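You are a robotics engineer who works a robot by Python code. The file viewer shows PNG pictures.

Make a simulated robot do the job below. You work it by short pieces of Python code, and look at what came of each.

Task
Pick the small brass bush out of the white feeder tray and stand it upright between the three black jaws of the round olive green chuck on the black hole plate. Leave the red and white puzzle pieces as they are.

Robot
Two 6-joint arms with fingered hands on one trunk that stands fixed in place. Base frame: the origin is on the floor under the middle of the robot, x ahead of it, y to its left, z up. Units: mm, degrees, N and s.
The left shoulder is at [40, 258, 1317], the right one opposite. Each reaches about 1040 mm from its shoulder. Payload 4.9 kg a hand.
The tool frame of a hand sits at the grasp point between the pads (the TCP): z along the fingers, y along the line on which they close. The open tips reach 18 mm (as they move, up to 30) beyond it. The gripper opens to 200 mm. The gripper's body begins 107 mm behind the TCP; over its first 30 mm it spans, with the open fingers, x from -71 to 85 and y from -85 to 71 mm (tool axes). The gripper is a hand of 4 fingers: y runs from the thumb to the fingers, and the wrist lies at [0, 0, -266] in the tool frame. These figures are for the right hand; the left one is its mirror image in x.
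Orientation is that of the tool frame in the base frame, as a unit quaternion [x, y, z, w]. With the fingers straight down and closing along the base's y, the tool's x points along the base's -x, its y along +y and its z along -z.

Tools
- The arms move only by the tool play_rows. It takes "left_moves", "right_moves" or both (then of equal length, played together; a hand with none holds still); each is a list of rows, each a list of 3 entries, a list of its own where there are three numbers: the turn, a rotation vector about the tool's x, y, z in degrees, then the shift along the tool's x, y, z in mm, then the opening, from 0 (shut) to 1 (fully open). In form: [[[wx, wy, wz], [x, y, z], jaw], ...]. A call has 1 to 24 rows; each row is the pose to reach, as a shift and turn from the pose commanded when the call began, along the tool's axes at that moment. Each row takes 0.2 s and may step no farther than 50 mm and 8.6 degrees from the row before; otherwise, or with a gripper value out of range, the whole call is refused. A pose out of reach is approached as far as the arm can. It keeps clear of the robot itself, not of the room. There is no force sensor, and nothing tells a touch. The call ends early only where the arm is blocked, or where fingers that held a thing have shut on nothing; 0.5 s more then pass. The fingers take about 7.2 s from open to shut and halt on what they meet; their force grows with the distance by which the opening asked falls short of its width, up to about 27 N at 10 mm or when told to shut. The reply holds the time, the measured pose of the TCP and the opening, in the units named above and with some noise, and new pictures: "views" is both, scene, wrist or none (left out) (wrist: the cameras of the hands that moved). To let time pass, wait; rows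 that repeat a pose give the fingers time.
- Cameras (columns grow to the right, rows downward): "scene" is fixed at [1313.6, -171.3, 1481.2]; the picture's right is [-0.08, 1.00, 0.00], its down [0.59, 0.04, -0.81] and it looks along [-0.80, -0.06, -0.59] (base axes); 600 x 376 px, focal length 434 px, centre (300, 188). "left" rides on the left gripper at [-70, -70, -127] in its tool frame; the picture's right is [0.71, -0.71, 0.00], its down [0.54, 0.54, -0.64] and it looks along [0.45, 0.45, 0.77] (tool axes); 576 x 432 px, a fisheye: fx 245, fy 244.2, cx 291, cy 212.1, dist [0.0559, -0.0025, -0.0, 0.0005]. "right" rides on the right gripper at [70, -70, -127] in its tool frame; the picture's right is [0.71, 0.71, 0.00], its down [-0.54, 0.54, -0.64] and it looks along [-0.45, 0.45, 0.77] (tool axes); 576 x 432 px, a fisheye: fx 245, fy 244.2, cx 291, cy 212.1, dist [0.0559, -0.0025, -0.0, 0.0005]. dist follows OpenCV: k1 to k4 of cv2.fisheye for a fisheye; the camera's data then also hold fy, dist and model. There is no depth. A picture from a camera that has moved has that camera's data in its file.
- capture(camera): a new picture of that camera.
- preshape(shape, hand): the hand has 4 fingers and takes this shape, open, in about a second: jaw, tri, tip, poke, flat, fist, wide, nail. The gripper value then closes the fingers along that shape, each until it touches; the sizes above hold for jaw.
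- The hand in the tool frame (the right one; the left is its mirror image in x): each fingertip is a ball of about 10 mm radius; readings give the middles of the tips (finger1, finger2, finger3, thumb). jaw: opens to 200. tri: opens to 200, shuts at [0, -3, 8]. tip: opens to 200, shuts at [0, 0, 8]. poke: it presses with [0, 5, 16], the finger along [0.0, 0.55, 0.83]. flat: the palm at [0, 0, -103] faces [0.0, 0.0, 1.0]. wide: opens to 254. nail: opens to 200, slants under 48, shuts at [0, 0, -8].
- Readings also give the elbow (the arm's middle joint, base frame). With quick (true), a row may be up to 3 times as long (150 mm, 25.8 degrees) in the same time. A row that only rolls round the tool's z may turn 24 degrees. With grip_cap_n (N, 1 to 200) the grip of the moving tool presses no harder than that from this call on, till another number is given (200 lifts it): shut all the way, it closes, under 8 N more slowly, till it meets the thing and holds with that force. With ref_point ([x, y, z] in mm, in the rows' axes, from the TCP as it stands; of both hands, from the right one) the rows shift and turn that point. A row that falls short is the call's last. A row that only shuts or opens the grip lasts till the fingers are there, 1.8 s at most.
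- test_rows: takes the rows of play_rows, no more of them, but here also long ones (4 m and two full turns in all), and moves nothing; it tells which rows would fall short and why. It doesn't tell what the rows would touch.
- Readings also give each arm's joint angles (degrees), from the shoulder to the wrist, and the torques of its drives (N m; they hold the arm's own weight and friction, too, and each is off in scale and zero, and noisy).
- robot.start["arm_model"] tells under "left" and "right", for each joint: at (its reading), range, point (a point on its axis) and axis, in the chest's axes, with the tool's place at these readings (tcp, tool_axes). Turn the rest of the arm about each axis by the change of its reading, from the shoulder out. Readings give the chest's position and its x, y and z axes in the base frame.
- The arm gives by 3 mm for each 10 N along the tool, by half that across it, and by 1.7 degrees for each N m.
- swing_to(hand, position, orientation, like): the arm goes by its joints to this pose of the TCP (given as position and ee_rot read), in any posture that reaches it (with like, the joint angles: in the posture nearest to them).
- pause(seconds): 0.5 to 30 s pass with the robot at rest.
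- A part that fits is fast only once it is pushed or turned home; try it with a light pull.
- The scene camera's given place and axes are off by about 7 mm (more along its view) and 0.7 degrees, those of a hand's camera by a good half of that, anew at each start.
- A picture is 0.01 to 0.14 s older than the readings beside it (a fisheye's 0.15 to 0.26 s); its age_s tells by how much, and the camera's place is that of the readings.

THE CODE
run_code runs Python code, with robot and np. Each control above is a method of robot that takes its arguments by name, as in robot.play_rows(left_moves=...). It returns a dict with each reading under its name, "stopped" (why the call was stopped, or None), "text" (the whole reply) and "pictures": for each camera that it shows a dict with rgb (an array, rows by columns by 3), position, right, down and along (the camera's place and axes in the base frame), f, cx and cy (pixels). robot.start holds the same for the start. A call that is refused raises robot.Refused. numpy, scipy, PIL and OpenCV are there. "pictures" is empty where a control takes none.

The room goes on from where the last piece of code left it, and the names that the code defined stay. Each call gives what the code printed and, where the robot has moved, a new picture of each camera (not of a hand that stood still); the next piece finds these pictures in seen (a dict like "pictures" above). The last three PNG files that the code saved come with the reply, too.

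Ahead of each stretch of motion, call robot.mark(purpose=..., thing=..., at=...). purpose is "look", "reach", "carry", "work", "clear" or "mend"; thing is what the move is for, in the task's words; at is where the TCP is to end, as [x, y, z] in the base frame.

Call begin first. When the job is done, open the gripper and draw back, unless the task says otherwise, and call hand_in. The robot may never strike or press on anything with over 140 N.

Request:
begin()

```text
The code runs in /workdir/runs/start0.
clock: 0.0
left_position: [737.4, -31.0, 1111.6]
left_ee_rot: [0.188, 0.982, -0.001, -0.001]
left_finger_gap: 199.9
left_shape: jaw
left_fingertips: [[-109.9, -0.2, 8.1], [0.0, 109.5, 9.0], [109.8, -0.2, 8.2], [0.7, -110.1, 8.6]]
left_joint angles: [76.4, -23.5, 0.0, 33.1, 117.9, 143.3, -147.3]
left_joint torques: [25.74, -7.95, -2.16, 11.99, 0.03, -0.24, -0.52]
left_elbow: [380.5, 107.8, 1268.1]
right_position: [424.4, -485.0, 1189.1]
right_ee_rot: [0.188, 0.982, 0.0, 0.0]
right_finger_gap: 199.8
right_shape: jaw
right_fingertips: [[109.5, -0.3, 8.6], [0.3, 108.8, 8.3], [-109.6, -0.7, 7.9], [-0.4, -109.9, 8.3]]
right_joint angles: [12.5, 103.1, 0.0, 115.5, -112.5, 117.8, 96.9]
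right_joint torques: [12.22, 18.86, 0.33, -3.08, 0.04, 0.03, -0.12]
right_elbow: [54.0, -620.8, 1406.1]
chest position: [-0.0, 0.4, 1316.7]
chest axes: [[1.0, 0.0, 0.0], [0.0, 1.0, 0.0], [0.0, 0.0, 1.0]]
at 0 s; pictures: scene, right, left
```

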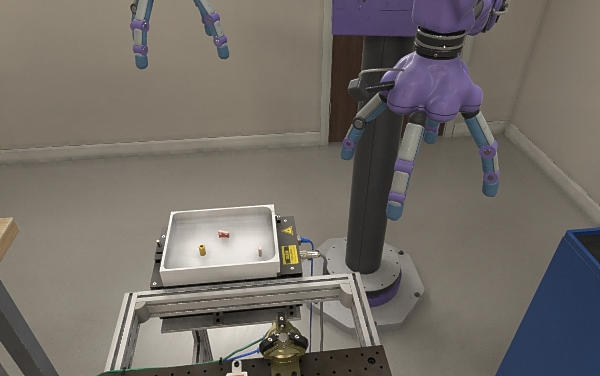

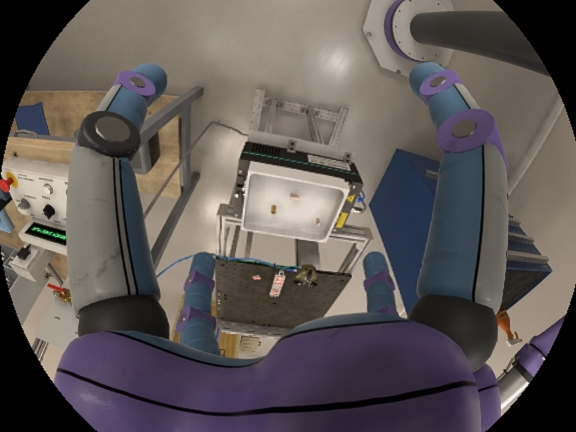

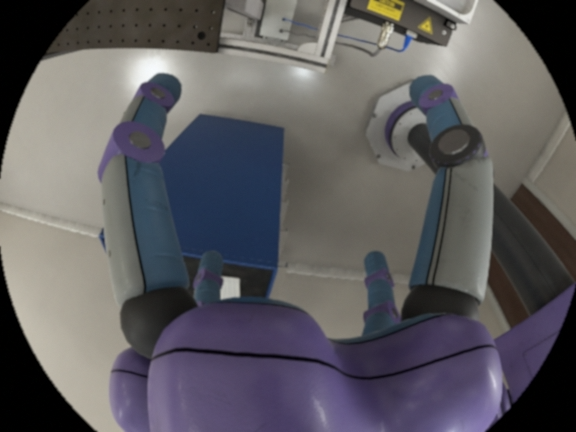

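```python
import cv2, json
from PIL import Image
print(robot.start.keys())
for k,p in robot.start['pictures'].items():
    print(k,{a:(b if a!='rgb' else b.shape) for a,b in p.items()})
print(robot.start['arm_model'])
def zoom(p,box,s,name):
    im=p['rgb'] if isinstance(p,dict) else p
    x0,y0,x1,y1=box
    c=cv2.resize(im[y0:y1,x0:x1],None,fx=s,fy=s,interpolation=cv2.INTER_CUBIC)
    Image.fromarray(np.clip(c,0,255).astype(np.uint8)).save(name)
P=robot.start['pictures']
zoom(P['scene'],(150,195,330,295),6,'a.png')
zoom(P['scene'],(220,300,340,376),8,'b.png')
zoom(P['right'],(205,160,365,330),6,'c.png')
```

```text
dict_keys(['stopped', 'text', 'clock', 'left_position', 'left_ee_rot', 'left_finger_gap', 'left_shape', 'left_fingertips', 'left_joint angles', 'left_joint torques', 'left_elbow', 'right_position', 'right_ee_rot', 'right_finger_gap', 'right_shape', 'right_fingertips', 'right_joint angles', 'right_joint torques', 'right_elbow', 'chest position', 'chest axes', 'pictures', 'arm_model'])
scene {'position': array([1313.6, -171.3, 1481.2]), 'right': array([-0.0752,  0.9972,  0.    ]), 'down': array([ 0.5889,  0.0444, -0.807 ]), 'along': array([-0.8047, -0.0606, -0.5905]), 'f': 434.4, 'cx': 300.0, 'cy': 188.0, 'age_s': 0.095, 'rgb': (376, 600, 3)}
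right {'position': array([ 334.2, -521.6, 1316.6]), 'right': array([-0.3943,  0.919 ,  0.0011]), 'down': array([0.7052, 0.3018, 0.6415]), 'along': array([ 0.5893,  0.2538, -0.7671]), 'f': 245.0, 'cx': 291.0, 'cy': 212.1, 'fy': 244.2, 'dist': array([ 0.0559, -0.0025, -0.    ,  0.0005]), 'model': 'fisheye', 'age_s': 0.156, 'rgb': (432, 576, 3)}
left {'position': array([ 776.9, -121. , 1236.8]), 'right': array([-0.9187, -0.3949,  0.0036]), 'down': array([-0.2998,  0.7036,  0.6443]), 'along': array([-0.257 ,  0.5908, -0.7648]), 'f': 245.0, 'cx': 291.0, 'cy': 212.1, 'fy': 244.2, 'dist': array([ 0.0559, -0.0025, -0.    ,  0.0005]), 'model': 'fisheye', 'age_s': 0.221, 'rgb': (432, 576, 3)}
{'left': {'at': [76.35, -23.49, 0.0, 33.13, 117.9, 143.35, -147.26], 'range': [[-66.0, 170.0], [-23.0, 147.0], [0.0, 0.0], [2.0, 144.0], [-164.0, 164.0], [-164.0, 164.0], [-172.0, 172.0]], 'point': [[40.0, 181.6, 0.0], [40.0, 258.1, 0.0], [139.8, 213.5, -24.2], [380.3, 109.4, -48.9], [501.2, 59.7, -34.9], [738.0, -30.5, 59.7], [737.9, -30.6, 4.7]], 'axis': [[0.0, -1.0, 0.0], [0.2359, 0.0, 0.9718], [0.0, 0.0, 0.0], [-0.3873, -0.9171, 0.094], [-0.8753, 0.3338, -0.3499], [-0.5024, 0.7053, 0.5002], [0.0024, 0.0017, 1.0]], 'slides': [False, False, False, False, False, False, False], 'tcp': [737.4, -31.0, -206.0], 'tool_axes': [[-0.9292, 0.3697, 0.0016], [0.3697, 0.9292, -0.0024], [-0.0024, -0.0017, -1.0]]}, 'right': {'at': [12.48, 103.11, 0.0, 115.48, -112.55, 117.83, 96.93], 'range': [[-66.0, 170.0], [-23.0, 147.0], [0.0, 0.0], [2.0, 144.0], [-164.0, 164.0], [-164.0, 164.0], [-172.0, 172.0]], 'point': [[40.0, -181.7, 0.0], [40.0, -258.1, 0.0], [34.5, -367.2, 24.8], [53.7, -621.6, 89.7], [180.9, -597.0, 112.0], [425.0, -483.7, 139.0], [425.0, -483.7, 84.0]], 'axis': [[0.0, -1.0, 0.0], [-0.9764, 0.0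, -0.2162], [0.0, 0.0, 0.0], [-0.2105, 0.2268, 0.9509], [0.9025, 0.419, 0.0999], [0.2208, 0.8374, -0.5001], [-0.0001, 0.0002, -1.0]], 'slides': [False, False, False, False, False, False, False], 'tcp': [425.0, -483.6, -126.7], 'tool_axes': [[-0.9291, 0.3698, 0.0001], [0.3698, 0.9291, 0.0001], [-0.0001, 0.0002, -1.0]]}}
at 0 s; pictures: a.png, b.png, c.png
```

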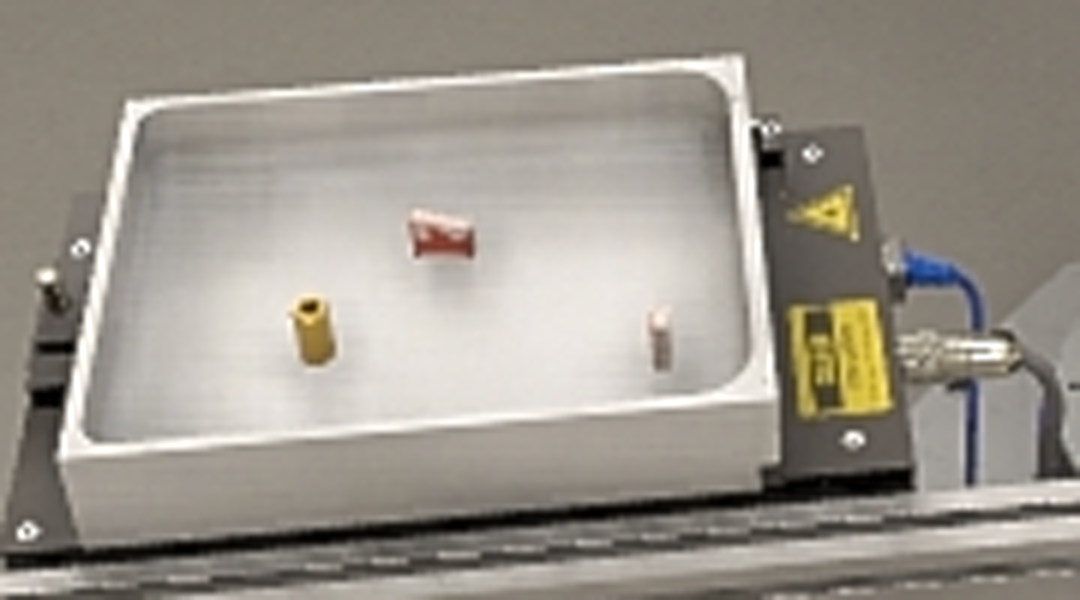

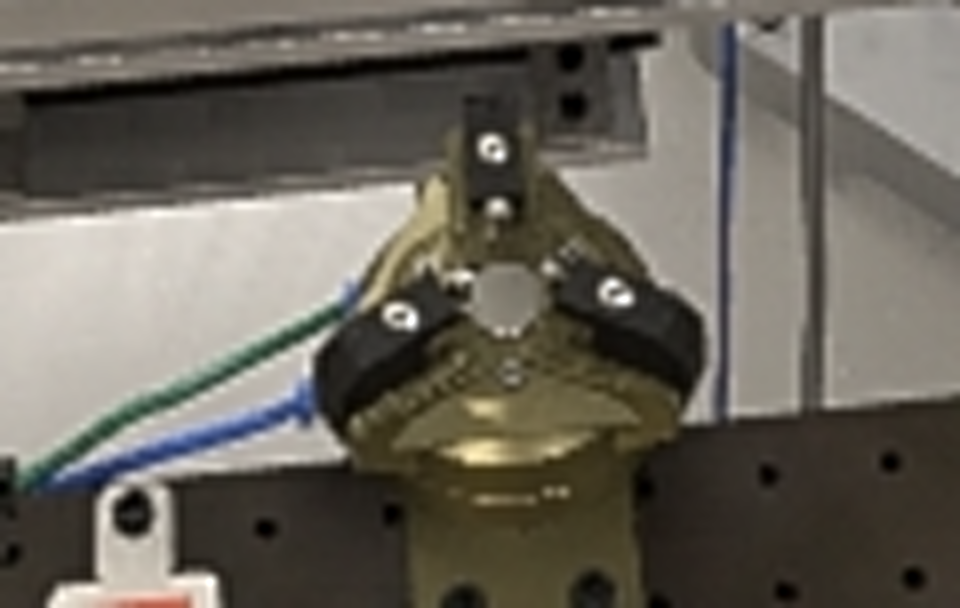

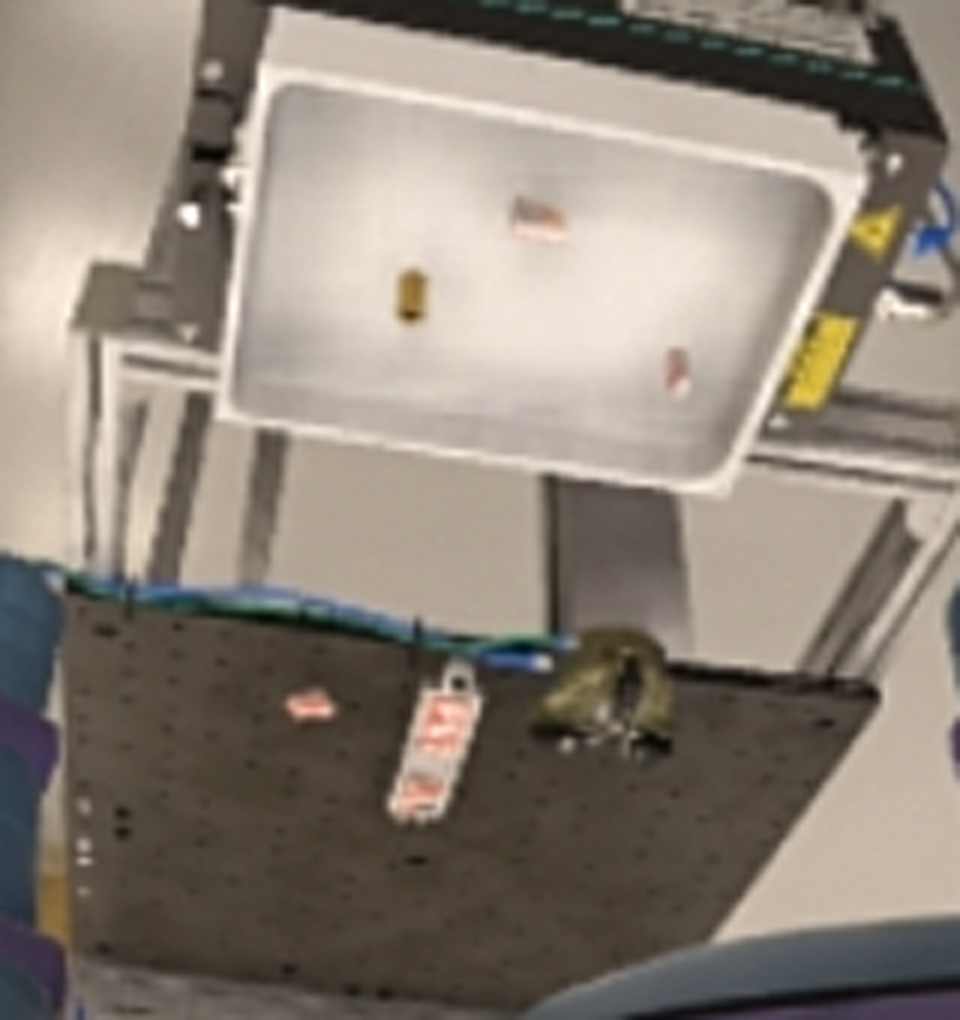

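```python
from scipy.spatial.transform import Rotation as R
def ray(p,u,v):
    if p.get('model')=='fisheye':
        x=(u-p['cx'])/p['f']; y=(v-p['cy'])/p['fy']
        td=np.hypot(x,y); k=p['dist']; t=td
        for _ in range(20):
            t=t-(t*(1+k[0]*t**2+k[1]*t**4+k[2]*t**6+k[3]*t**8)-td)/(1+3*k[0]*t**2+5*k[1]*t**4+7*k[2]*t**6+9*k[3]*t**8)
        s=np.sin(t)/max(td,1e-9)
        d=x*s*p['right']+y*s*p['down']+np.cos(t)*p['along']
    else:
        d=(u-p['cx'])/p['f']*p['right']+(v-p['cy'])/p['f']*p['down']+p['along']
    return np.array(p['position'],float),d/np.linalg.norm(d)
def proj(p,X):
    d=np.array(X,float)-p['position']; x=d@p['right'];y=d@p['down'];z=d@p['along']
    if p.get('model')=='fisheye':
        r=np.hypot(x,y);t=np.arctan2(r,z);k=p['dist']
        td=t*(1+k[0]*t**2+k[1]*t**4+k[2]*t**6+k[3]*t**8)
        return np.stack([p['cx']+p['f']*td*x/r,p['cy']+p['fy']*td*y/r],-1)
    return np.stack([p['cx']+p['f']*x/z,p['cy']+p['f']*y/z],-1)
def tri(rs):
    A=np.zeros((3,3));b=np.zeros(3)
    for o,d in rs:
        M=np.eye(3)-np.outer(d,d);A+=M;b+=M@o
    X=np.linalg.solve(A,b)
    return X,[float(np.linalg.norm(np.cross(X-o,d))) for o,d in rs]
def onz(p,u,v,z):
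    o,d=ray(p,u,v);return o+d*(z-o[2])/d[2]
def avg(cam,n=8):
    ps=[robot.capture(camera=cam)['pictures'][cam] for _ in range(n)]
    q=dict(ps[0])
    q['rgb']=np.mean([p['rgb'].astype(np.float32) for p in ps],0)
    for k in ['position','right','down','along']:
        q[k]=np.mean([p[k] for p in ps],0)
    return q
S0=avg('scene');R0=avg('right');L0=avg('left')
print(R0['position'],L0['position'])
def uz(box,s,u,v): return (box[0]+(u+.5)/s-.5, box[1]+(v+.5)/s-.5)
bs=(150,195,330,295);br=(205,160,365,330);bc=(220,300,340,376)
for n,a,b in [('bushtop',(310,305),(410,312)),('bushbot',(318,353),(412,280)),('c1',(128,103),(266,63)),('c2',(742,58),(868,175)),('c3',(773,397),(727,494)),('c4',(62,458),(218,415)),('p1',(442,235),(538,218)),('p2',(660,338),(677,372))]:
    print(n,tri([ray(S0,*uz(bs,6,*a)),ray(R0,*uz(br,6,*b))]))
print('chuck',tri([ray(S0,*uz(bc,8,505,297)),ray(R0,*uz(br,6,610,728))]))
zoom(S0,(180,225,240,265),16,'a.png')
zoom(S0,(250,305,320,376),14,'b.png')
zoom(R0,(280,250,330,300),18,'c.png')
```

```text
[ 334.2 -521.6 1316.6] [ 776.9 -121.  1236.8]
bushtop (array([ 692.24007022, -415.85946523,  871.35554152]), [1.682582942532209, 1.6825829425324301])
bushbot (array([ 693.21666179, -415.83507921,  849.87848384]), [1.617219901938558, 1.617219901938703])
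c1 (array([ 601.48827535, -504.38586437,  879.13842962]), [3.1565831750687288, 3.1565831750687035])
c2 (array([ 558.52490356, -287.09527578,  879.4487271 ]), [1.0609173694764407, 1.0609173694764844])
c3 (array([ 729.15754029, -254.72748458,  878.64707029]), [2.1345308799840157, 2.1345308799841636])
c4 (array([ 771.93612283, -472.17577306,  877.79246452]), [1.9282615177798108, 1.928261517779885])
p1 (array([ 639.41000755, -383.89880088,  857.52913965]), [1.8575032379090928, 1.8575032379090708])
p2 (array([ 687.54230267, -298.81969514,  860.42495976]), [1.631948798597998, 1.631948798597966])
chuck (array([ 901.31017513, -228.25766467,  886.83460322]), [1.582842808030023, 1.5828428080300523])
at 0 s; pictures: a.png, b.png, c.png
```

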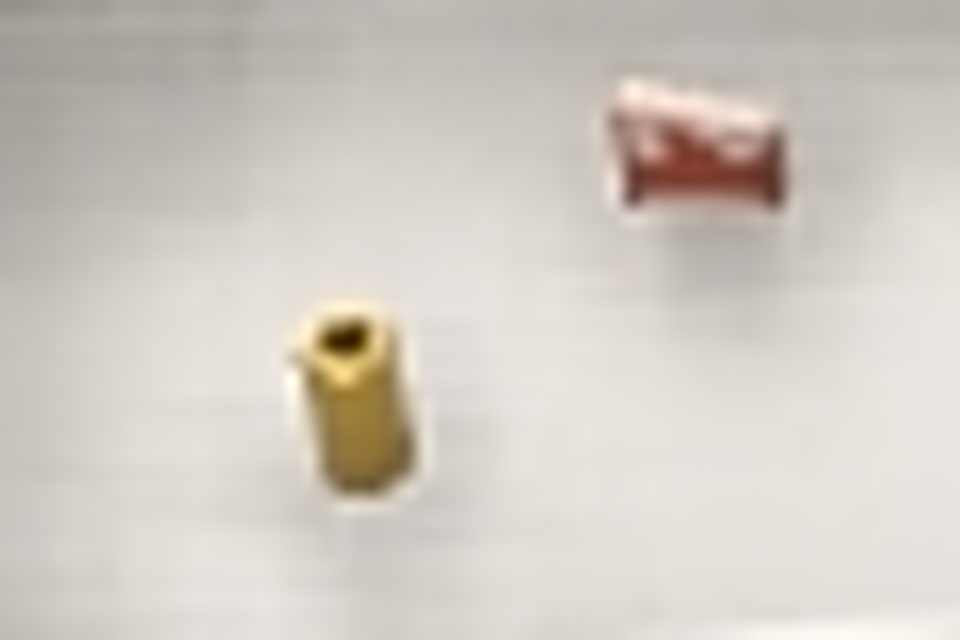

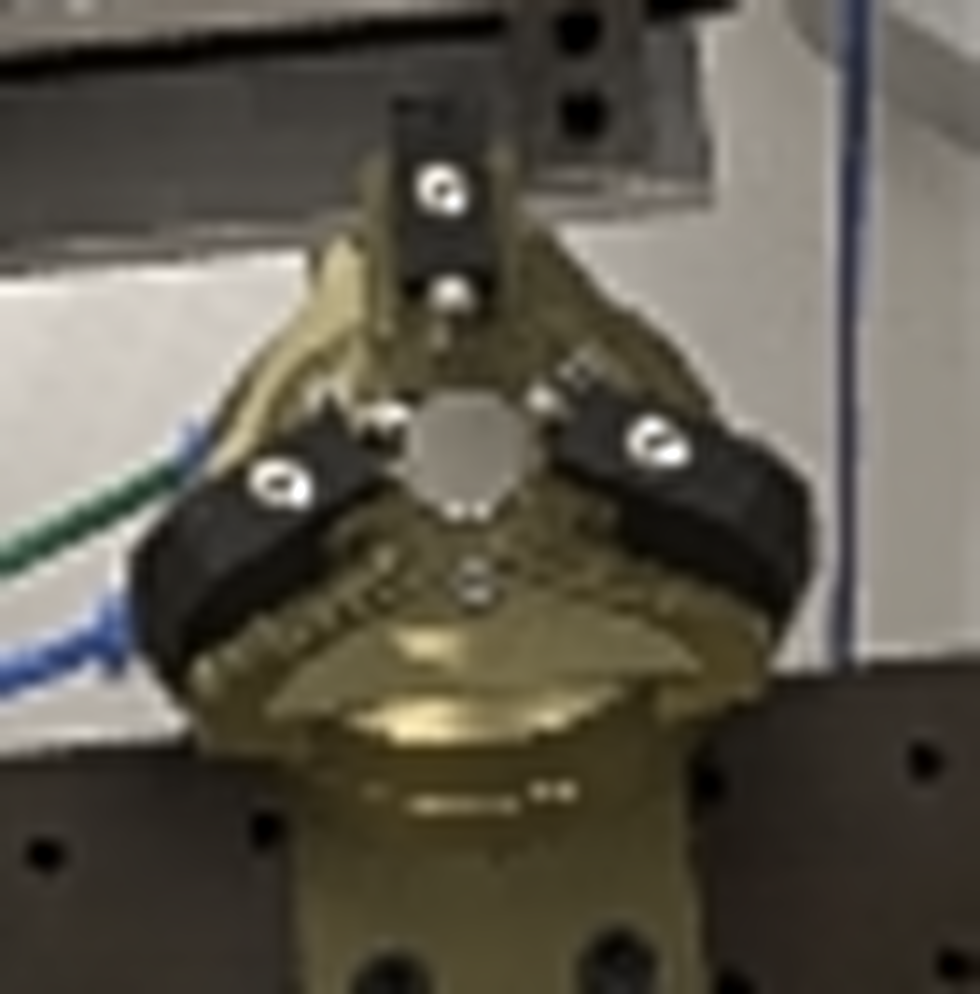

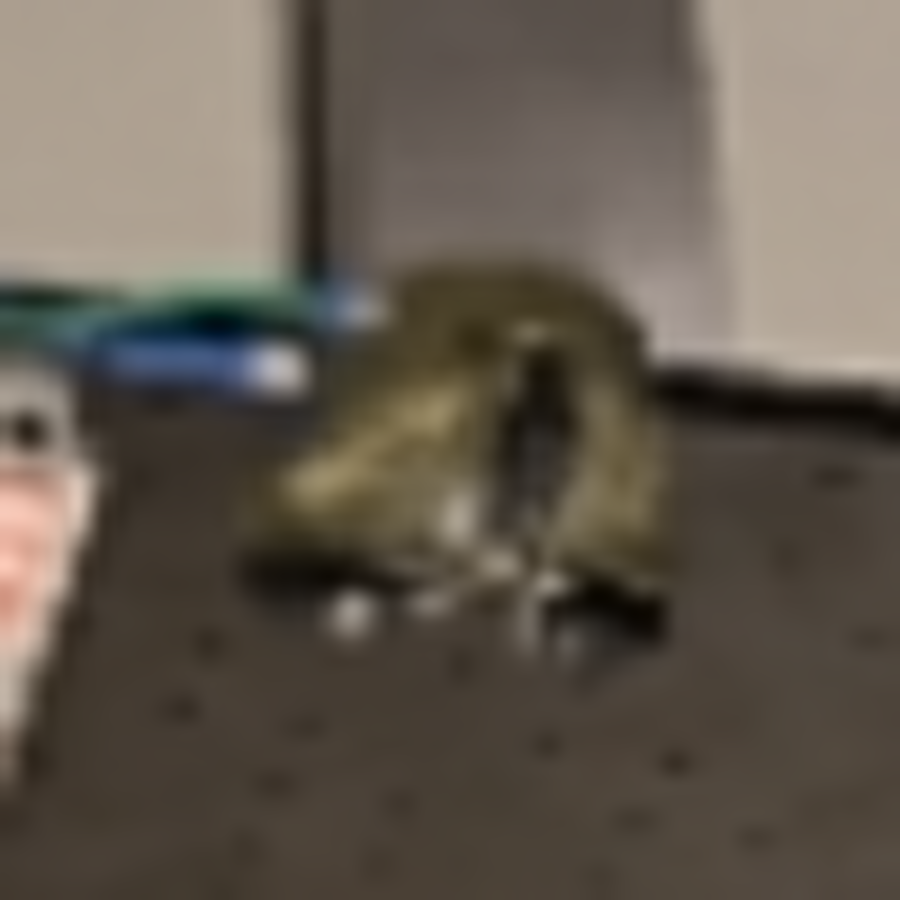

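```python
def zoomg(p,box,s,name,g=0.5,interp=cv2.INTER_LANCZOS4,pts=None,gain=1.0):
    im=p['rgb'].astype(np.float32)
    x0,y0,x1,y1=box
    c=cv2.resize(im[y0:y1,x0:x1],None,fx=s,fy=s,interpolation=interp)
    c=(255*(np.clip(c*gain,0,255)/255)**g).astype(np.uint8).copy()
    if pts is not None:
        for X in pts:
            u,v=proj(p,X); cv2.circle(c,(int(round((u-x0+.5)*s-.5)),int(round((v-y0+.5)*s-.5))),2,(255,0,0),-1)
    Image.fromarray(c).save(name)
S0=avg('scene',24)
zoomg(S0,(254,308,314,364),17,'a.png',0.55,gain=1.5)
zoomg(S0,(254,308,314,364),17,'b.png',0.55,cv2.INTER_NEAREST,gain=1.5)
b1=(250,305,320,376);b2=(280,250,330,300)
print(tri([ray(S0,*uz(b1,14,281,483)),ray(R0,*uz(b2,18,350,612))]))
print(tri([ray(S0,*uz(b1,14,658,440)),ray(R0,*uz(b2,18,570,643))]))
for q in [(441,188),(281,483),(658,440),(451,293),(385,415),(543,398),(467,452)]:
    print(q,onz(S0,*uz(b1,14,*q),897))
```

```text
(array([ 912.60525608, -247.58459387,  894.60800725]), [1.218653239237774, 1.2186532392378273])
(array([ 905.39832948, -207.64133112,  895.7243735 ]), [0.21485909590816973, 0.21485909590823413])
(441, 188) [ 874.55475061 -235.09649138  897.        ]
(281, 483) [ 914.76944967 -248.38003432  897.        ]
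(658, 440) [ 906.18183254 -207.36895441  897.        ]
(451, 293) [ 888.72334787 -232.38376136  897.        ]
(385, 415) [ 905.26109624 -237.96690499  897.        ]
(543, 398) [ 901.74381488 -220.62329371  897.        ]
(467, 452) [ 909.30456884 -228.34719292  897.        ]
at 0 s; pictures: a.png, b.png
```

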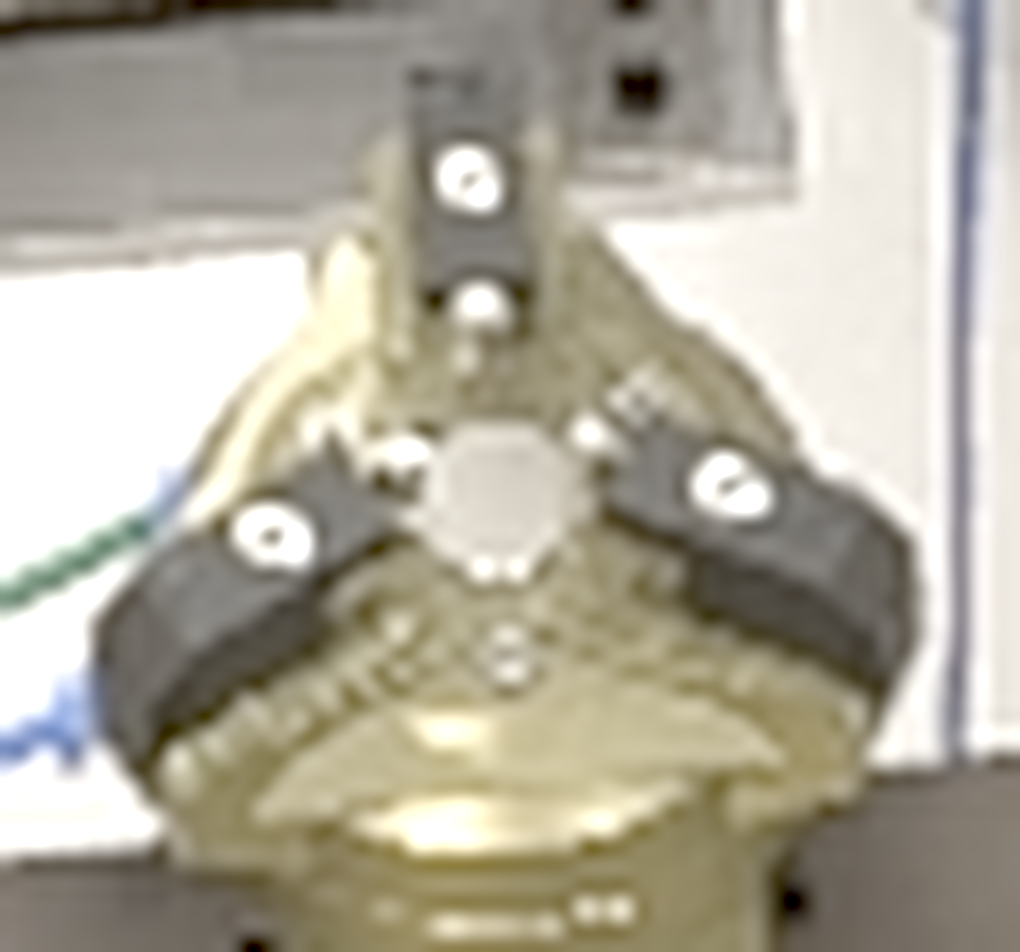

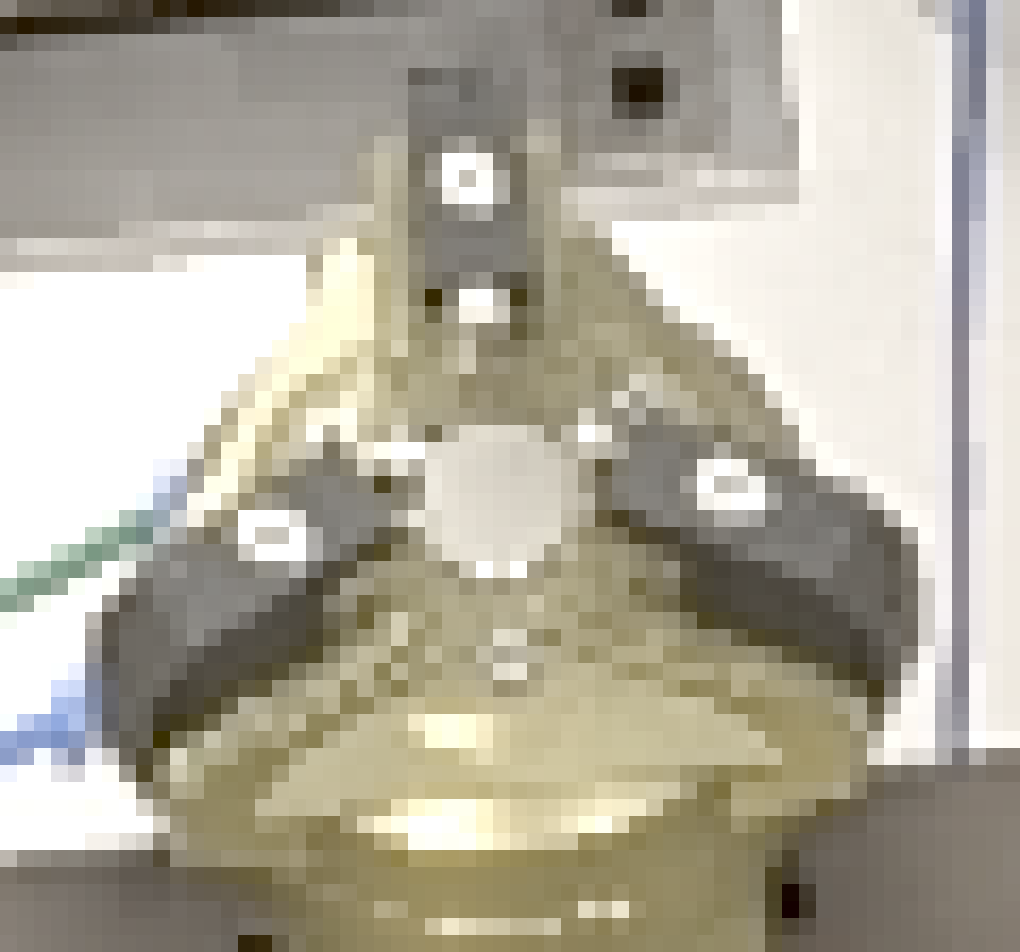

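```python
for i in range(3):
    r=robot.capture(camera='right'); print({k:v for k,v in r.items() if k not in('pictures','text')}, r['pictures']['right']['position'])
def Rdown(az):
    a=np.radians(az); y=np.array([np.cos(a),np.sin(a),0]); z=np.array([0,0,-1.]); return np.column_stack([np.cross(y,z),y,z])
cmdP=np.array([425.0,-484.2,1189.8]); cmdR=Rdown(68.3); cmdJ=1.0
def rows_for(poses):
    return [[R.from_matrix(cmdR.T@Rm).as_rotvec(degrees=True).tolist(),(cmdR.T@(np.array(p)-cmdP)).tolist(),float(j)] for p,Rm,j in poses]
G=Rdown(41.5)
t=robot.test_rows(right_moves=rows_for([([692,-416,980],G,1),([692,-416,875],G,1),([692,-416,950],G,.1),([898,-230,950],G,.1),([898,-230,910],G,.1),([898,-230,1030],G,.1)]))
print(t['text'])
zoomg(R0,(0,0,576,432),2,'a.png',0.8)
zoomg(S0,(330,100,510,230),6,'b.png',0.8)
```

```text
{'stopped': None, 'taken': ''} [ 334.2 -521.6 1316.6]
{'stopped': None, 'taken': ''} [ 334.2 -521.6 1316.6]
{'stopped': None, 'taken': ''} [ 334.2 -521.6 1316.6]
right hand would fall short: row 1, 2, 3, 4, 5, 6 (row 1: joint 2 at its end (1 is at the shoulder); short by 169.0 mm and 13.0 degrees; no clear posture reaches the last pose from here)
right fingertips at the last pose, as now bent (base frame): [[826.0, -148.0, 1022.0], [980.0, -157.0, 1022.0], [970.0, -311.0, 1022.0], [816.0, -302.0, 1022.0]]
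at 0 s; pictures: scene, a.png, b.png
```

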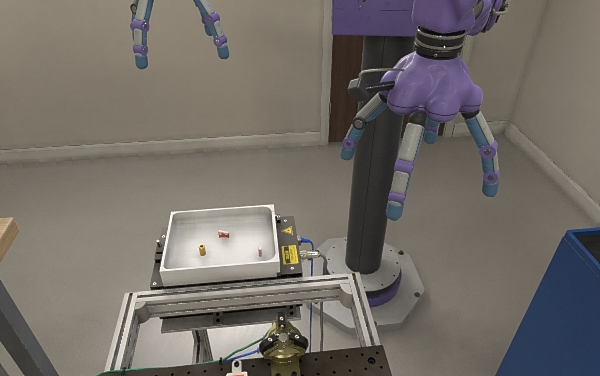

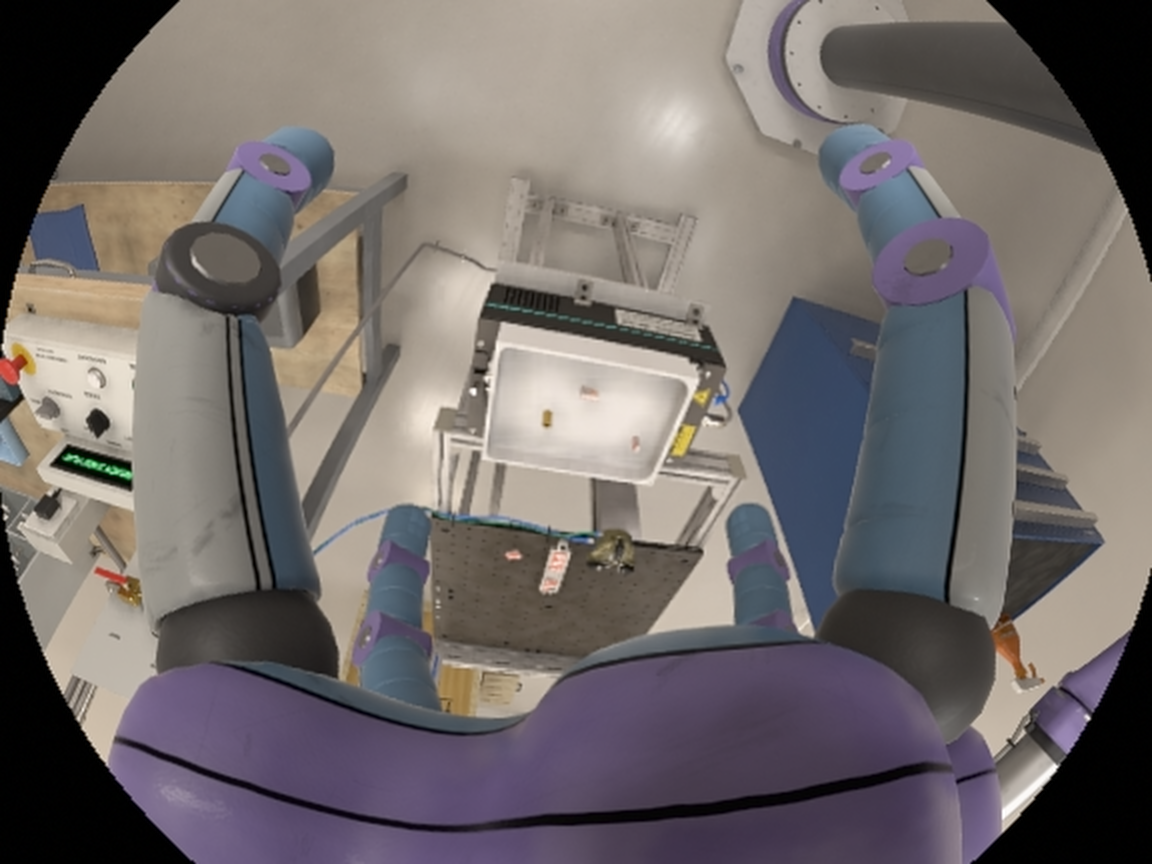

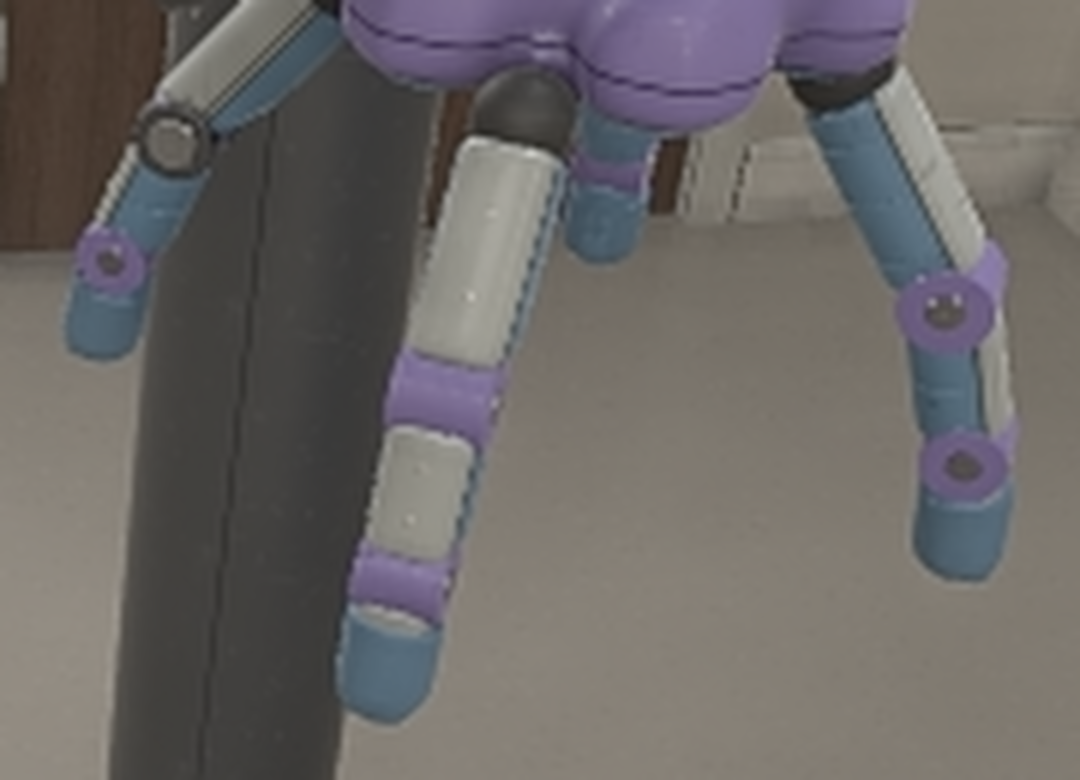

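```python
from scipy.optimize import least_squares
AM=robot.start['arm_model']; CH=np.array([0,0,1317.])
def fk(side,q,full=False):
    m=AM[side]; Rm=np.eye(3); t=np.zeros(3); pts=[]
    for i in range(7):
        a=np.array(m['axis'][i]); p=np.array(m['point'][i]); pts.append(Rm@p+t+CH)
        if np.linalg.norm(a)<.5: continue
        Ri=R.from_rotvec(a/np.linalg.norm(a)*np.radians(q[i]-m['at'][i])).as_matrix()
        t=Rm@(p-Ri@p)+t; Rm=Rm@Ri
    P_=Rm@np.array(m['tcp'])+t+CH; T=Rm@np.array(m['tool_axes']).T
    return (P_,T,pts) if full else (P_,T)
idx=[0,1,3,4,5,6]
def ik(side,p,Rm,q0,lim=True):
    rg=np.array(AM[side]['range'])[idx]
    def f(x):
        q=np.zeros(7);q[idx]=x;P_,T=fk(side,q)
        return np.r_[P_-p,R.from_matrix(Rm.T@T).as_rotvec()*300]
    x0=np.array(q0,float)[idx]
    s=least_squares(f,np.clip(x0,rg[:,0]+.01,rg[:,1]-.01),bounds=(rg[:,0],rg[:,1]),max_nfev=60) if lim else least_squares(f,x0,max_nfev=60)
    q=np.zeros(7);q[idx]=s.x
    return q,np.linalg.norm(s.fun)
rng=np.random.default_rng(0)
def allik(side,p,Rm,n=14):
    rg=np.array(AM[side]['range']);out=[]
    for _ in range(n):
        q,e=ik(side,np.array(p,float),Rm,rng.uniform(rg[:,0],rg[:,1]))
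        if e<.5 and not any(np.abs(q-o).max()<2 for o in out): out.append(q)
    return out
np.set_printoptions(precision=1,suppress=True,linewidth=160)
import time;t0=time.time()
for side in ['right','left']:
    for p in [[692,-416,875],[898,-230,912]]:
        for q in allik(side,p,G): print(side,p,q,fk(side,q,True)[2][3])
print(time.time()-t0)
q=np.array(AM['right']['at'])
for s in np.linspace(0,1,11):
    q,e=ik('right',cmdP+(np.array([692,-416,980])-cmdP)*s,Rdown(68.3-26.8*s),q,False);print(s,q,round(e,1),fk('right',q,True)[2][3])
```

```text
right [692, -416, 875] [ 41.6  15.6   0.   62.4 143.4 132.4  82.5] [ 303.3 -358.6 1070.2]
right [692, -416, 875] [  41.6   15.6    0.    62.4   60.6 -132.4   -0.4] [ 303.3 -358.6 1070.2]
2.1761114597320557
0.0 [  12.7  102.6    0.   115.5 -113.2  118.4   96.7] 0.0 [  54.1 -622.3 1403.8]
0.1 [  0.1 118.    0.  112.9 -92.6  95.3 106.1] 0.0 [  72.4 -587.5 1492.4]
0.2 [ -9.  127.7   0.  109.9 -80.2  82.1 110.3] 0.0 [ 108.  -553.6 1537. ]
0.30000000000000004 [-16.8 135.1   0.  106.5 -70.2  73.  112.6] 0.0 [ 147.7 -521.4 1560.8]
0.4 [-23.8 141.3   0.  102.7 -61.4  66.5 113.7] 0.0 [ 187.4 -491.5 1570.3]
0.5 [-30.2 146.5   0.   98.3 -53.4  62.  114.2] 0.0 [ 224.9 -464.2 1569.4]
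0.6000000000000001 [-36.3 150.9   0.   93.6 -46.3  59.1 114.2] 0.0 [ 259.6 -439.5 1560.4]
0.7000000000000001 [-42.2 154.7   0.   88.3 -40.   57.7 114.1] 0.0 [ 290.9 -417.5 1545.1]
0.8 [-47.9 158.    0.   82.4 -34.7  57.4 114.1] 0.0 [ 318.9 -397.9 1524.5]
0.9 [-53.7 160.8   0.   75.9 -30.3  58.2 114.2] 0.0 [ 343.6 -380.6 1499.2]
1.0 [-59.7 163.3   0.   68.4 -26.8  60.  114.6] 0.0 [ 365.2 -365.3 1469.2]
at 0 s; pictures: none, as the robot has not moved
```

```python
R0=avg('right',16)
zoomg(S0,(95,195,255,376),6,'a.png',0.7)
zoomg(S0,(240,195,400,376),6,'b.png',0.7)
zoomg(R0,(205,130,385,300),6,'c.png',0.7)
```

```text
at 0 s; pictures: a.png, b.png, c.png
```

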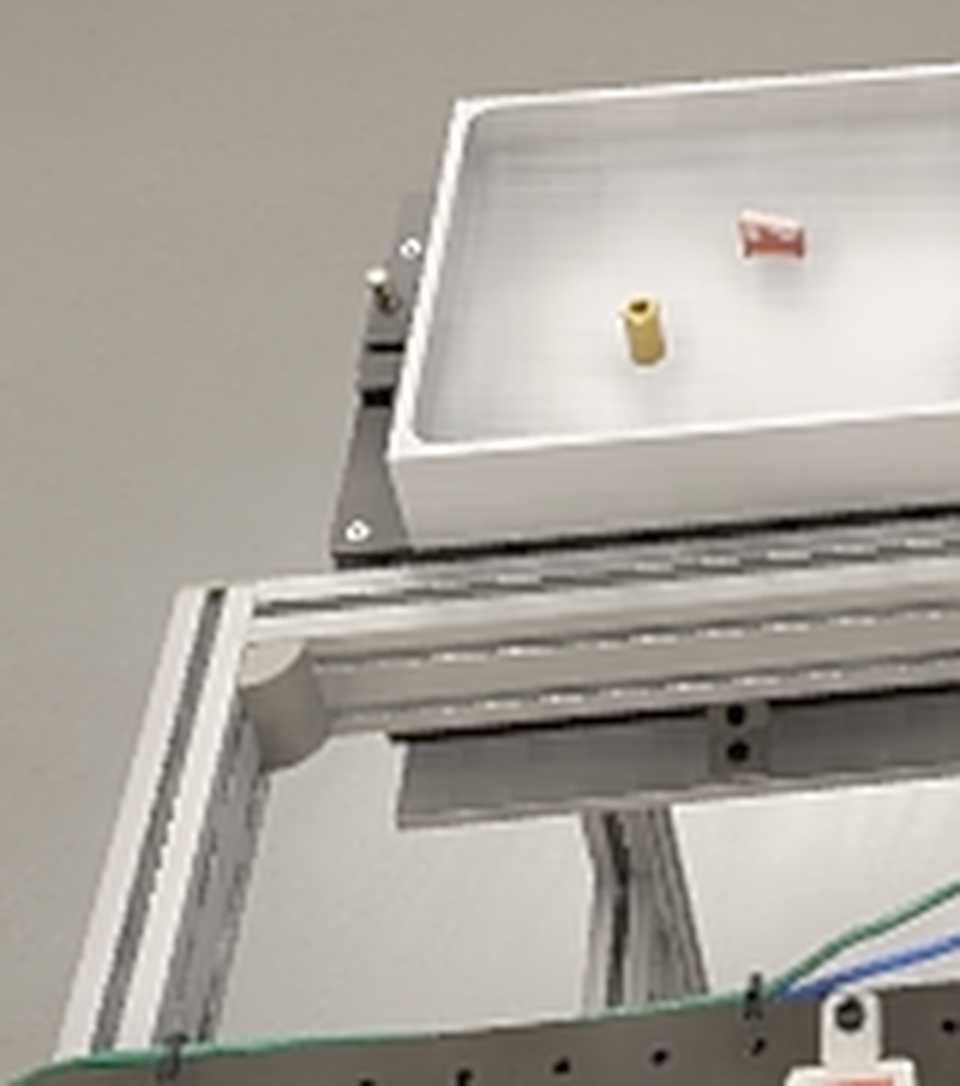

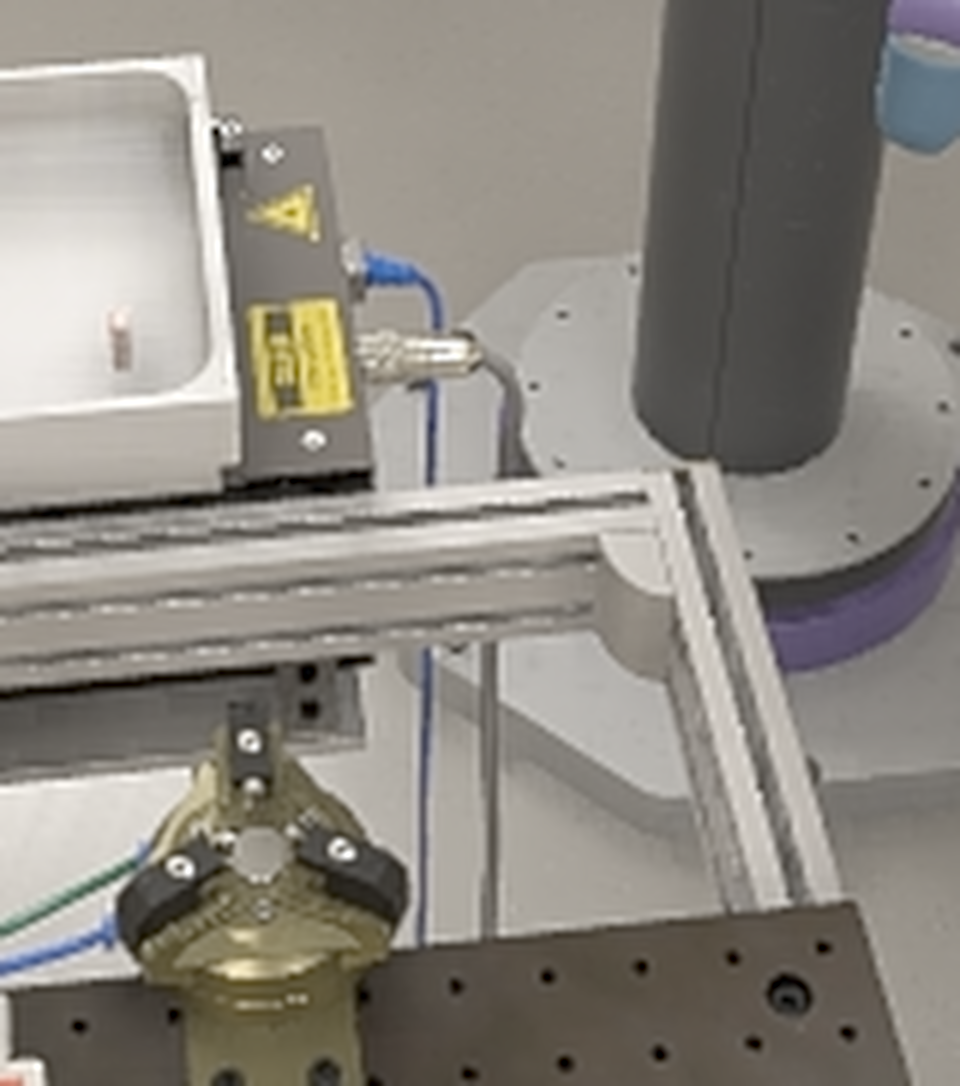

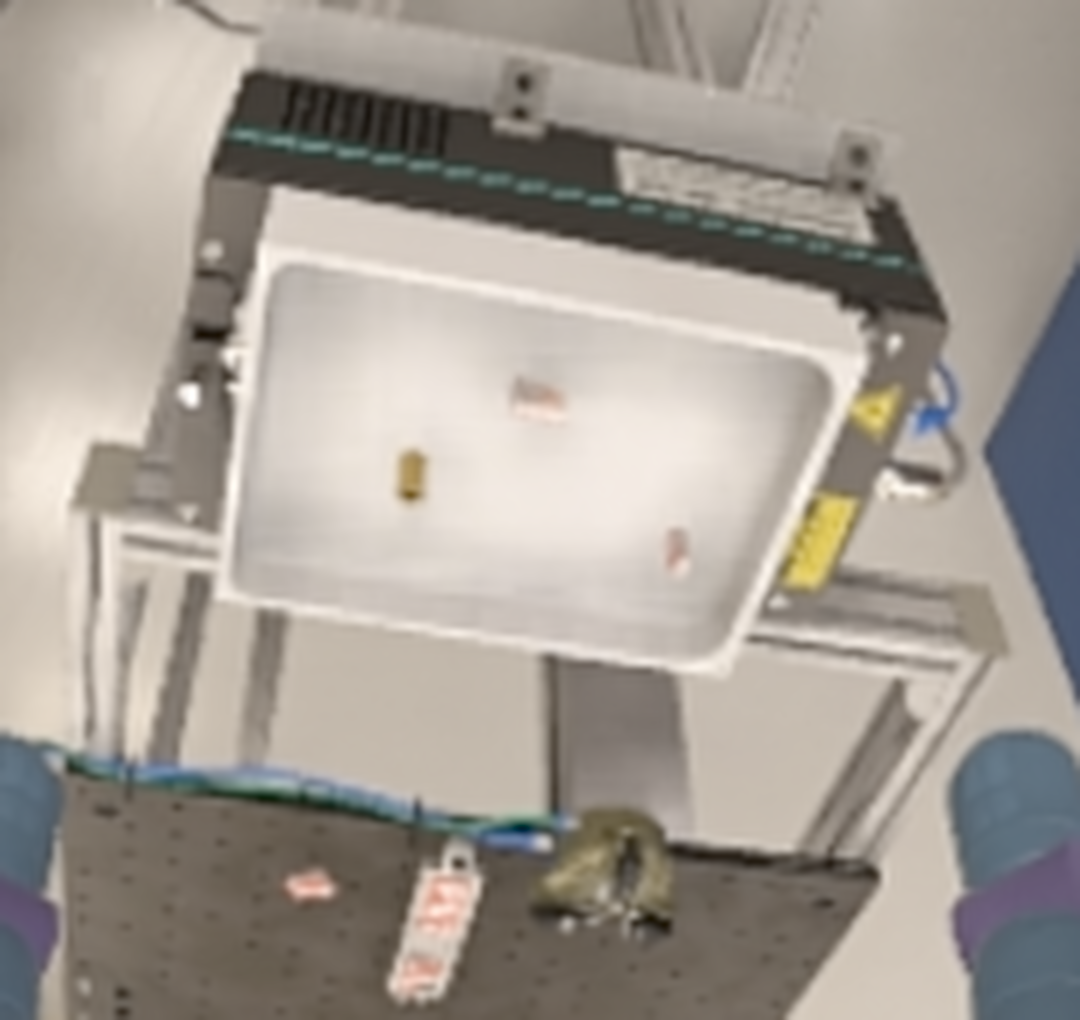

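```python
A_=(95,195);B_=(240,195);C_=(205,130)
for n,bx,a,b in [('frameL',A_,(182,590),(72,510)),('frameR',B_,(717,462),(1005,655)),('plateR',B_,(855,902),(879,873)),('screwL1',A_,(410,247),(211,250)),('screwL2',A_,(357,531),(187,512)),('post',A_,(376,277),(190,394)),('screwR1',B_,(273,152),(894,342)),('screwR2',B_,(314,440),(780,601)),('bodyL',A_,(405,196),(208,175)),('bodyR',B_,(322,128),(945,322)),('bolt',B_,(790,993),(824,903))]:
    print(n,tri([ray(S0,*uz(bx,6,*a)),ray(R0,*uz(C_,6,*b))]))
def Rtilt(az,th,flip=False):
    # fingers lean toward azimuth az by th; +x (finger1, camera side) is the low side unless flip
    a=np.radians(az);t=np.radians(th)
    z=np.array([np.cos(a)*np.sin(t),np.sin(a)*np.sin(t),-np.cos(t)]); y=np.array([-np.sin(a),np.cos(a),0])*(-1 if flip else 1)
    return np.column_stack([np.cross(y,z),y,z])
for flip in [False,True]:
  for th in [20,22,24,26,28,30]:
    for az in [-15,0,11.5]:
        T=Rtilt(az,th,flip); p=np.array([898.5,-230,906])-8*T[:,2]
        print(flip,th,az,round(np.linalg.norm(p-266*T[:,2]-[40,-258,1317])),allik('right',p,T,8))
```

```text
frameL (array([ 792.2, -542. ,  833.5]), [1.7559899363975184, 1.755989936397592])
frameR (array([ 705.6, -100.2,  833.6]), [1.7040632055788347, 1.704063205578699])
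plateR (array([874.6, -67.7, 841.8]), [0.7125224401698317, 0.7125224401698735])
screwL1 (array([ 636.2, -519.8,  839. ]), [1.6644483101819305, 1.664448310182038])
screwL2 (array([ 768. , -493.3,  838.1]), [1.4542078228314823, 1.4542078228315471])
post (array([ 682.6, -510.1,  868.2]), [2.0072063485924785, 2.007206348592789])
screwR1 (array([ 567.5, -260.7,  842.8]), [0.7375209373698122, 0.7375209373699225])
screwR2 (array([ 710.8, -231.7,  841.1]), [1.2749942720311478, 1.2749942720311578])
bodyL (array([ 607.1, -530.9,  837.2]), [2.555206114515308, 2.555206114515203])
bodyR (array([ 551.3, -244.7,  841.3]), [0.495273062697966, 0.49527306269794724])
bolt (array([906.1, -86.9, 846.2]), [0.3477014134874446, 0.3477014134874996])
False 20 -15 785 []
False 20 0 781 []
False 20 11.5 782 []
False 22 -15 777 []
False 22 0 772 [array([ 70.1,  -2.1,   0. ,  15.9,  19.6, -75.4, -66.6])]
False 22 11.5 774 [array([ 73.3,  -0.6,   0. ,   9.7,  24.5, -72.2, -82.3]), array([ 72.3,  -0.6,   0. ,  11.6, 164. ,  73.3,  57.3])]
False 24 -15 770 [array([ 67.1,  -4.3,   0. ,  20.9, 148.2,  77.3,  89.2]), array([ 67.1,  -4.3,   0. ,  20.9,  11.7, -77.3, -47.2])]
False 24 0 765 [array([ 63.8,  -2.2,   0. ,  27.2,  20.7, -79.2, -65.4]), array([ 63.8,  -2.2,   0. ,  27.2, 155.7,  79.2,  69.6])]
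False 24 11.5 766 [array([ 64.8,  -0.4,   0. ,  25.4, 162.4,  78.8,  55.6]), array([ 64.8,  -0.4,   0. ,  25.4,  27. , -78.8, -79.8])]
False 26 -15 763 [array([ 62.5,  -4.6,   0. ,  28.9, 146.5,  79.2,  88.3]), array([ 62.5,  -4.6,   0. ,  28.9,  11.4, -79.2, -46.8])]
False 26 0 757 [array([ 60.1,  -2.2,   0. ,  33.5, 155.3,  80. ,  69.2]), array([ 60.1,  -2.2,   0. ,  33.5,  20.8, -80. , -65.2])]
False 26 11.5 759 [array([ 60.9,  -0.3,   0. ,  32.1,  27.9, -79.8, -79.5]), array([ 60.9,  -0.3,   0. ,  32.1, 162.4,  79.8,  55.2])]
False 28 -15 756 [array([ 59.3,  -4.9,   0. ,  34.3, 145.4,  79.5,  88.1])]
False 28 0 750 [array([ 57.2,  -2.3,   0. ,  38.3, 155.2,  79.8,  69.2])]
False 28 11.5 752 [array([ 57.9,  -0.2,   0. ,  37. ,  28.3, -79.8, -79.6])]
False 30 -15 749 [array([ 56.6,  -5.2,   0. ,  38.5,   9.4, -79.1, -46.9]), array([ 56.6,  -5.2,   0. ,  38.5, 144.5,  79.1,  88.3])]
False 30 0 743 [array([ 54.6,  -2.3,   0. ,  42.2,  20.1, -79.1, -65.7]), array([ 54.6,  -2.3,   0. ,  42.2, 155.3,  79.1,  69.4])]
False 30 11.5 745 [array([ 55.3,  -0.1,   0. ,  41.1,  28.6, -79.2, -79.9]), array([ 55.3,  -0.1,   0. ,  41.1, 163.7,  79.2,  55.1])]
True 20 -15 785 []
True 20 0 781 []
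True 20 11.5 782 []
True 22 -15 777 []
True 22 0 772 [array([ 70. ,  -2.1,   0. ,  15.9,  19.6, -75.4, 113.4]), array([ 76.4,  -2.1,   0. ,   3.5,  17.2, -68.1, 111.1]), array([  70. ,   -2.1,    0. ,   16. ,  157.3,   75.5, -108.9])]
True 22 11.5 774 [array([  72.3,   -0.6,    0. ,   11.5,  164. ,   73.3, -122.7]), array([ 73.3,  -0.6,   0. ,   9.7,  24.5, -72.2,  97.7])]
True 24 -15 770 [array([ 67.1,  -4.3,   0. ,  20.8,  11.7, -77.2, 132.8])]
True 24 0 765 []
True 24 11.5 766 [array([ 64.7,  -0.5,   0. ,  25.4,  27. , -78.8, 100.2])]
True 26 -15 763 [array([ 62.5,  -4.6,   0. ,  28.9, 146.5,  79.2, -91.7]), array([ 62.5,  -4.6,   0. ,  28.8,  11.4, -79.1, 133.2])]
True 26 0 757 [array([ 60.1,  -2.2,   0. ,  33.5,  20.8, -80. , 114.8])]
True 26 11.5 759 [array([  60.9,   -0.3,    0. ,   32.1,  162.4,   79.8, -124.8]), array([ 60.9,  -0.3,   0. ,  32.1,  27.8, -79.8, 100.6])]
True 28 -15 756 [array([ 59.3,  -4.9,   0. ,  34.2,  10.5, -79.5, 133.3]), array([ 59.3,  -4.9,   0. ,  34.2, 145.4,  79.5, -91.9])]
True 28 0 750 [array([ 57.2,  -2.3,   0. ,  38.3,  20.5, -79.8, 114.6])]
True 28 11.5 752 [array([ 57.9,  -0.2,   0. ,  37.1,  28.3, -79.8, 100.4])]
True 30 -15 749 [array([ 56.6,  -5.2,   0. ,  38.5,   9.3, -79. , 133.1])]
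True 30 0 743 [array([  54.6,   -2.3,    0. ,   42.3,  155.3,   79.1, -110.5]), array([ 54.6,  -2.3,   0. ,  42.2,  20.1, -79.1, 114.3])]
True 30 11.5 745 [array([  55.3,   -0.1,    0. ,   41.1,  163.7,   79.2, -124.8]), array([ 55.3,  -0.1,   0. ,  41.1,  28.6, -79.2, 100.1])]
at 0 s; pictures: none, as the robot has not moved
```

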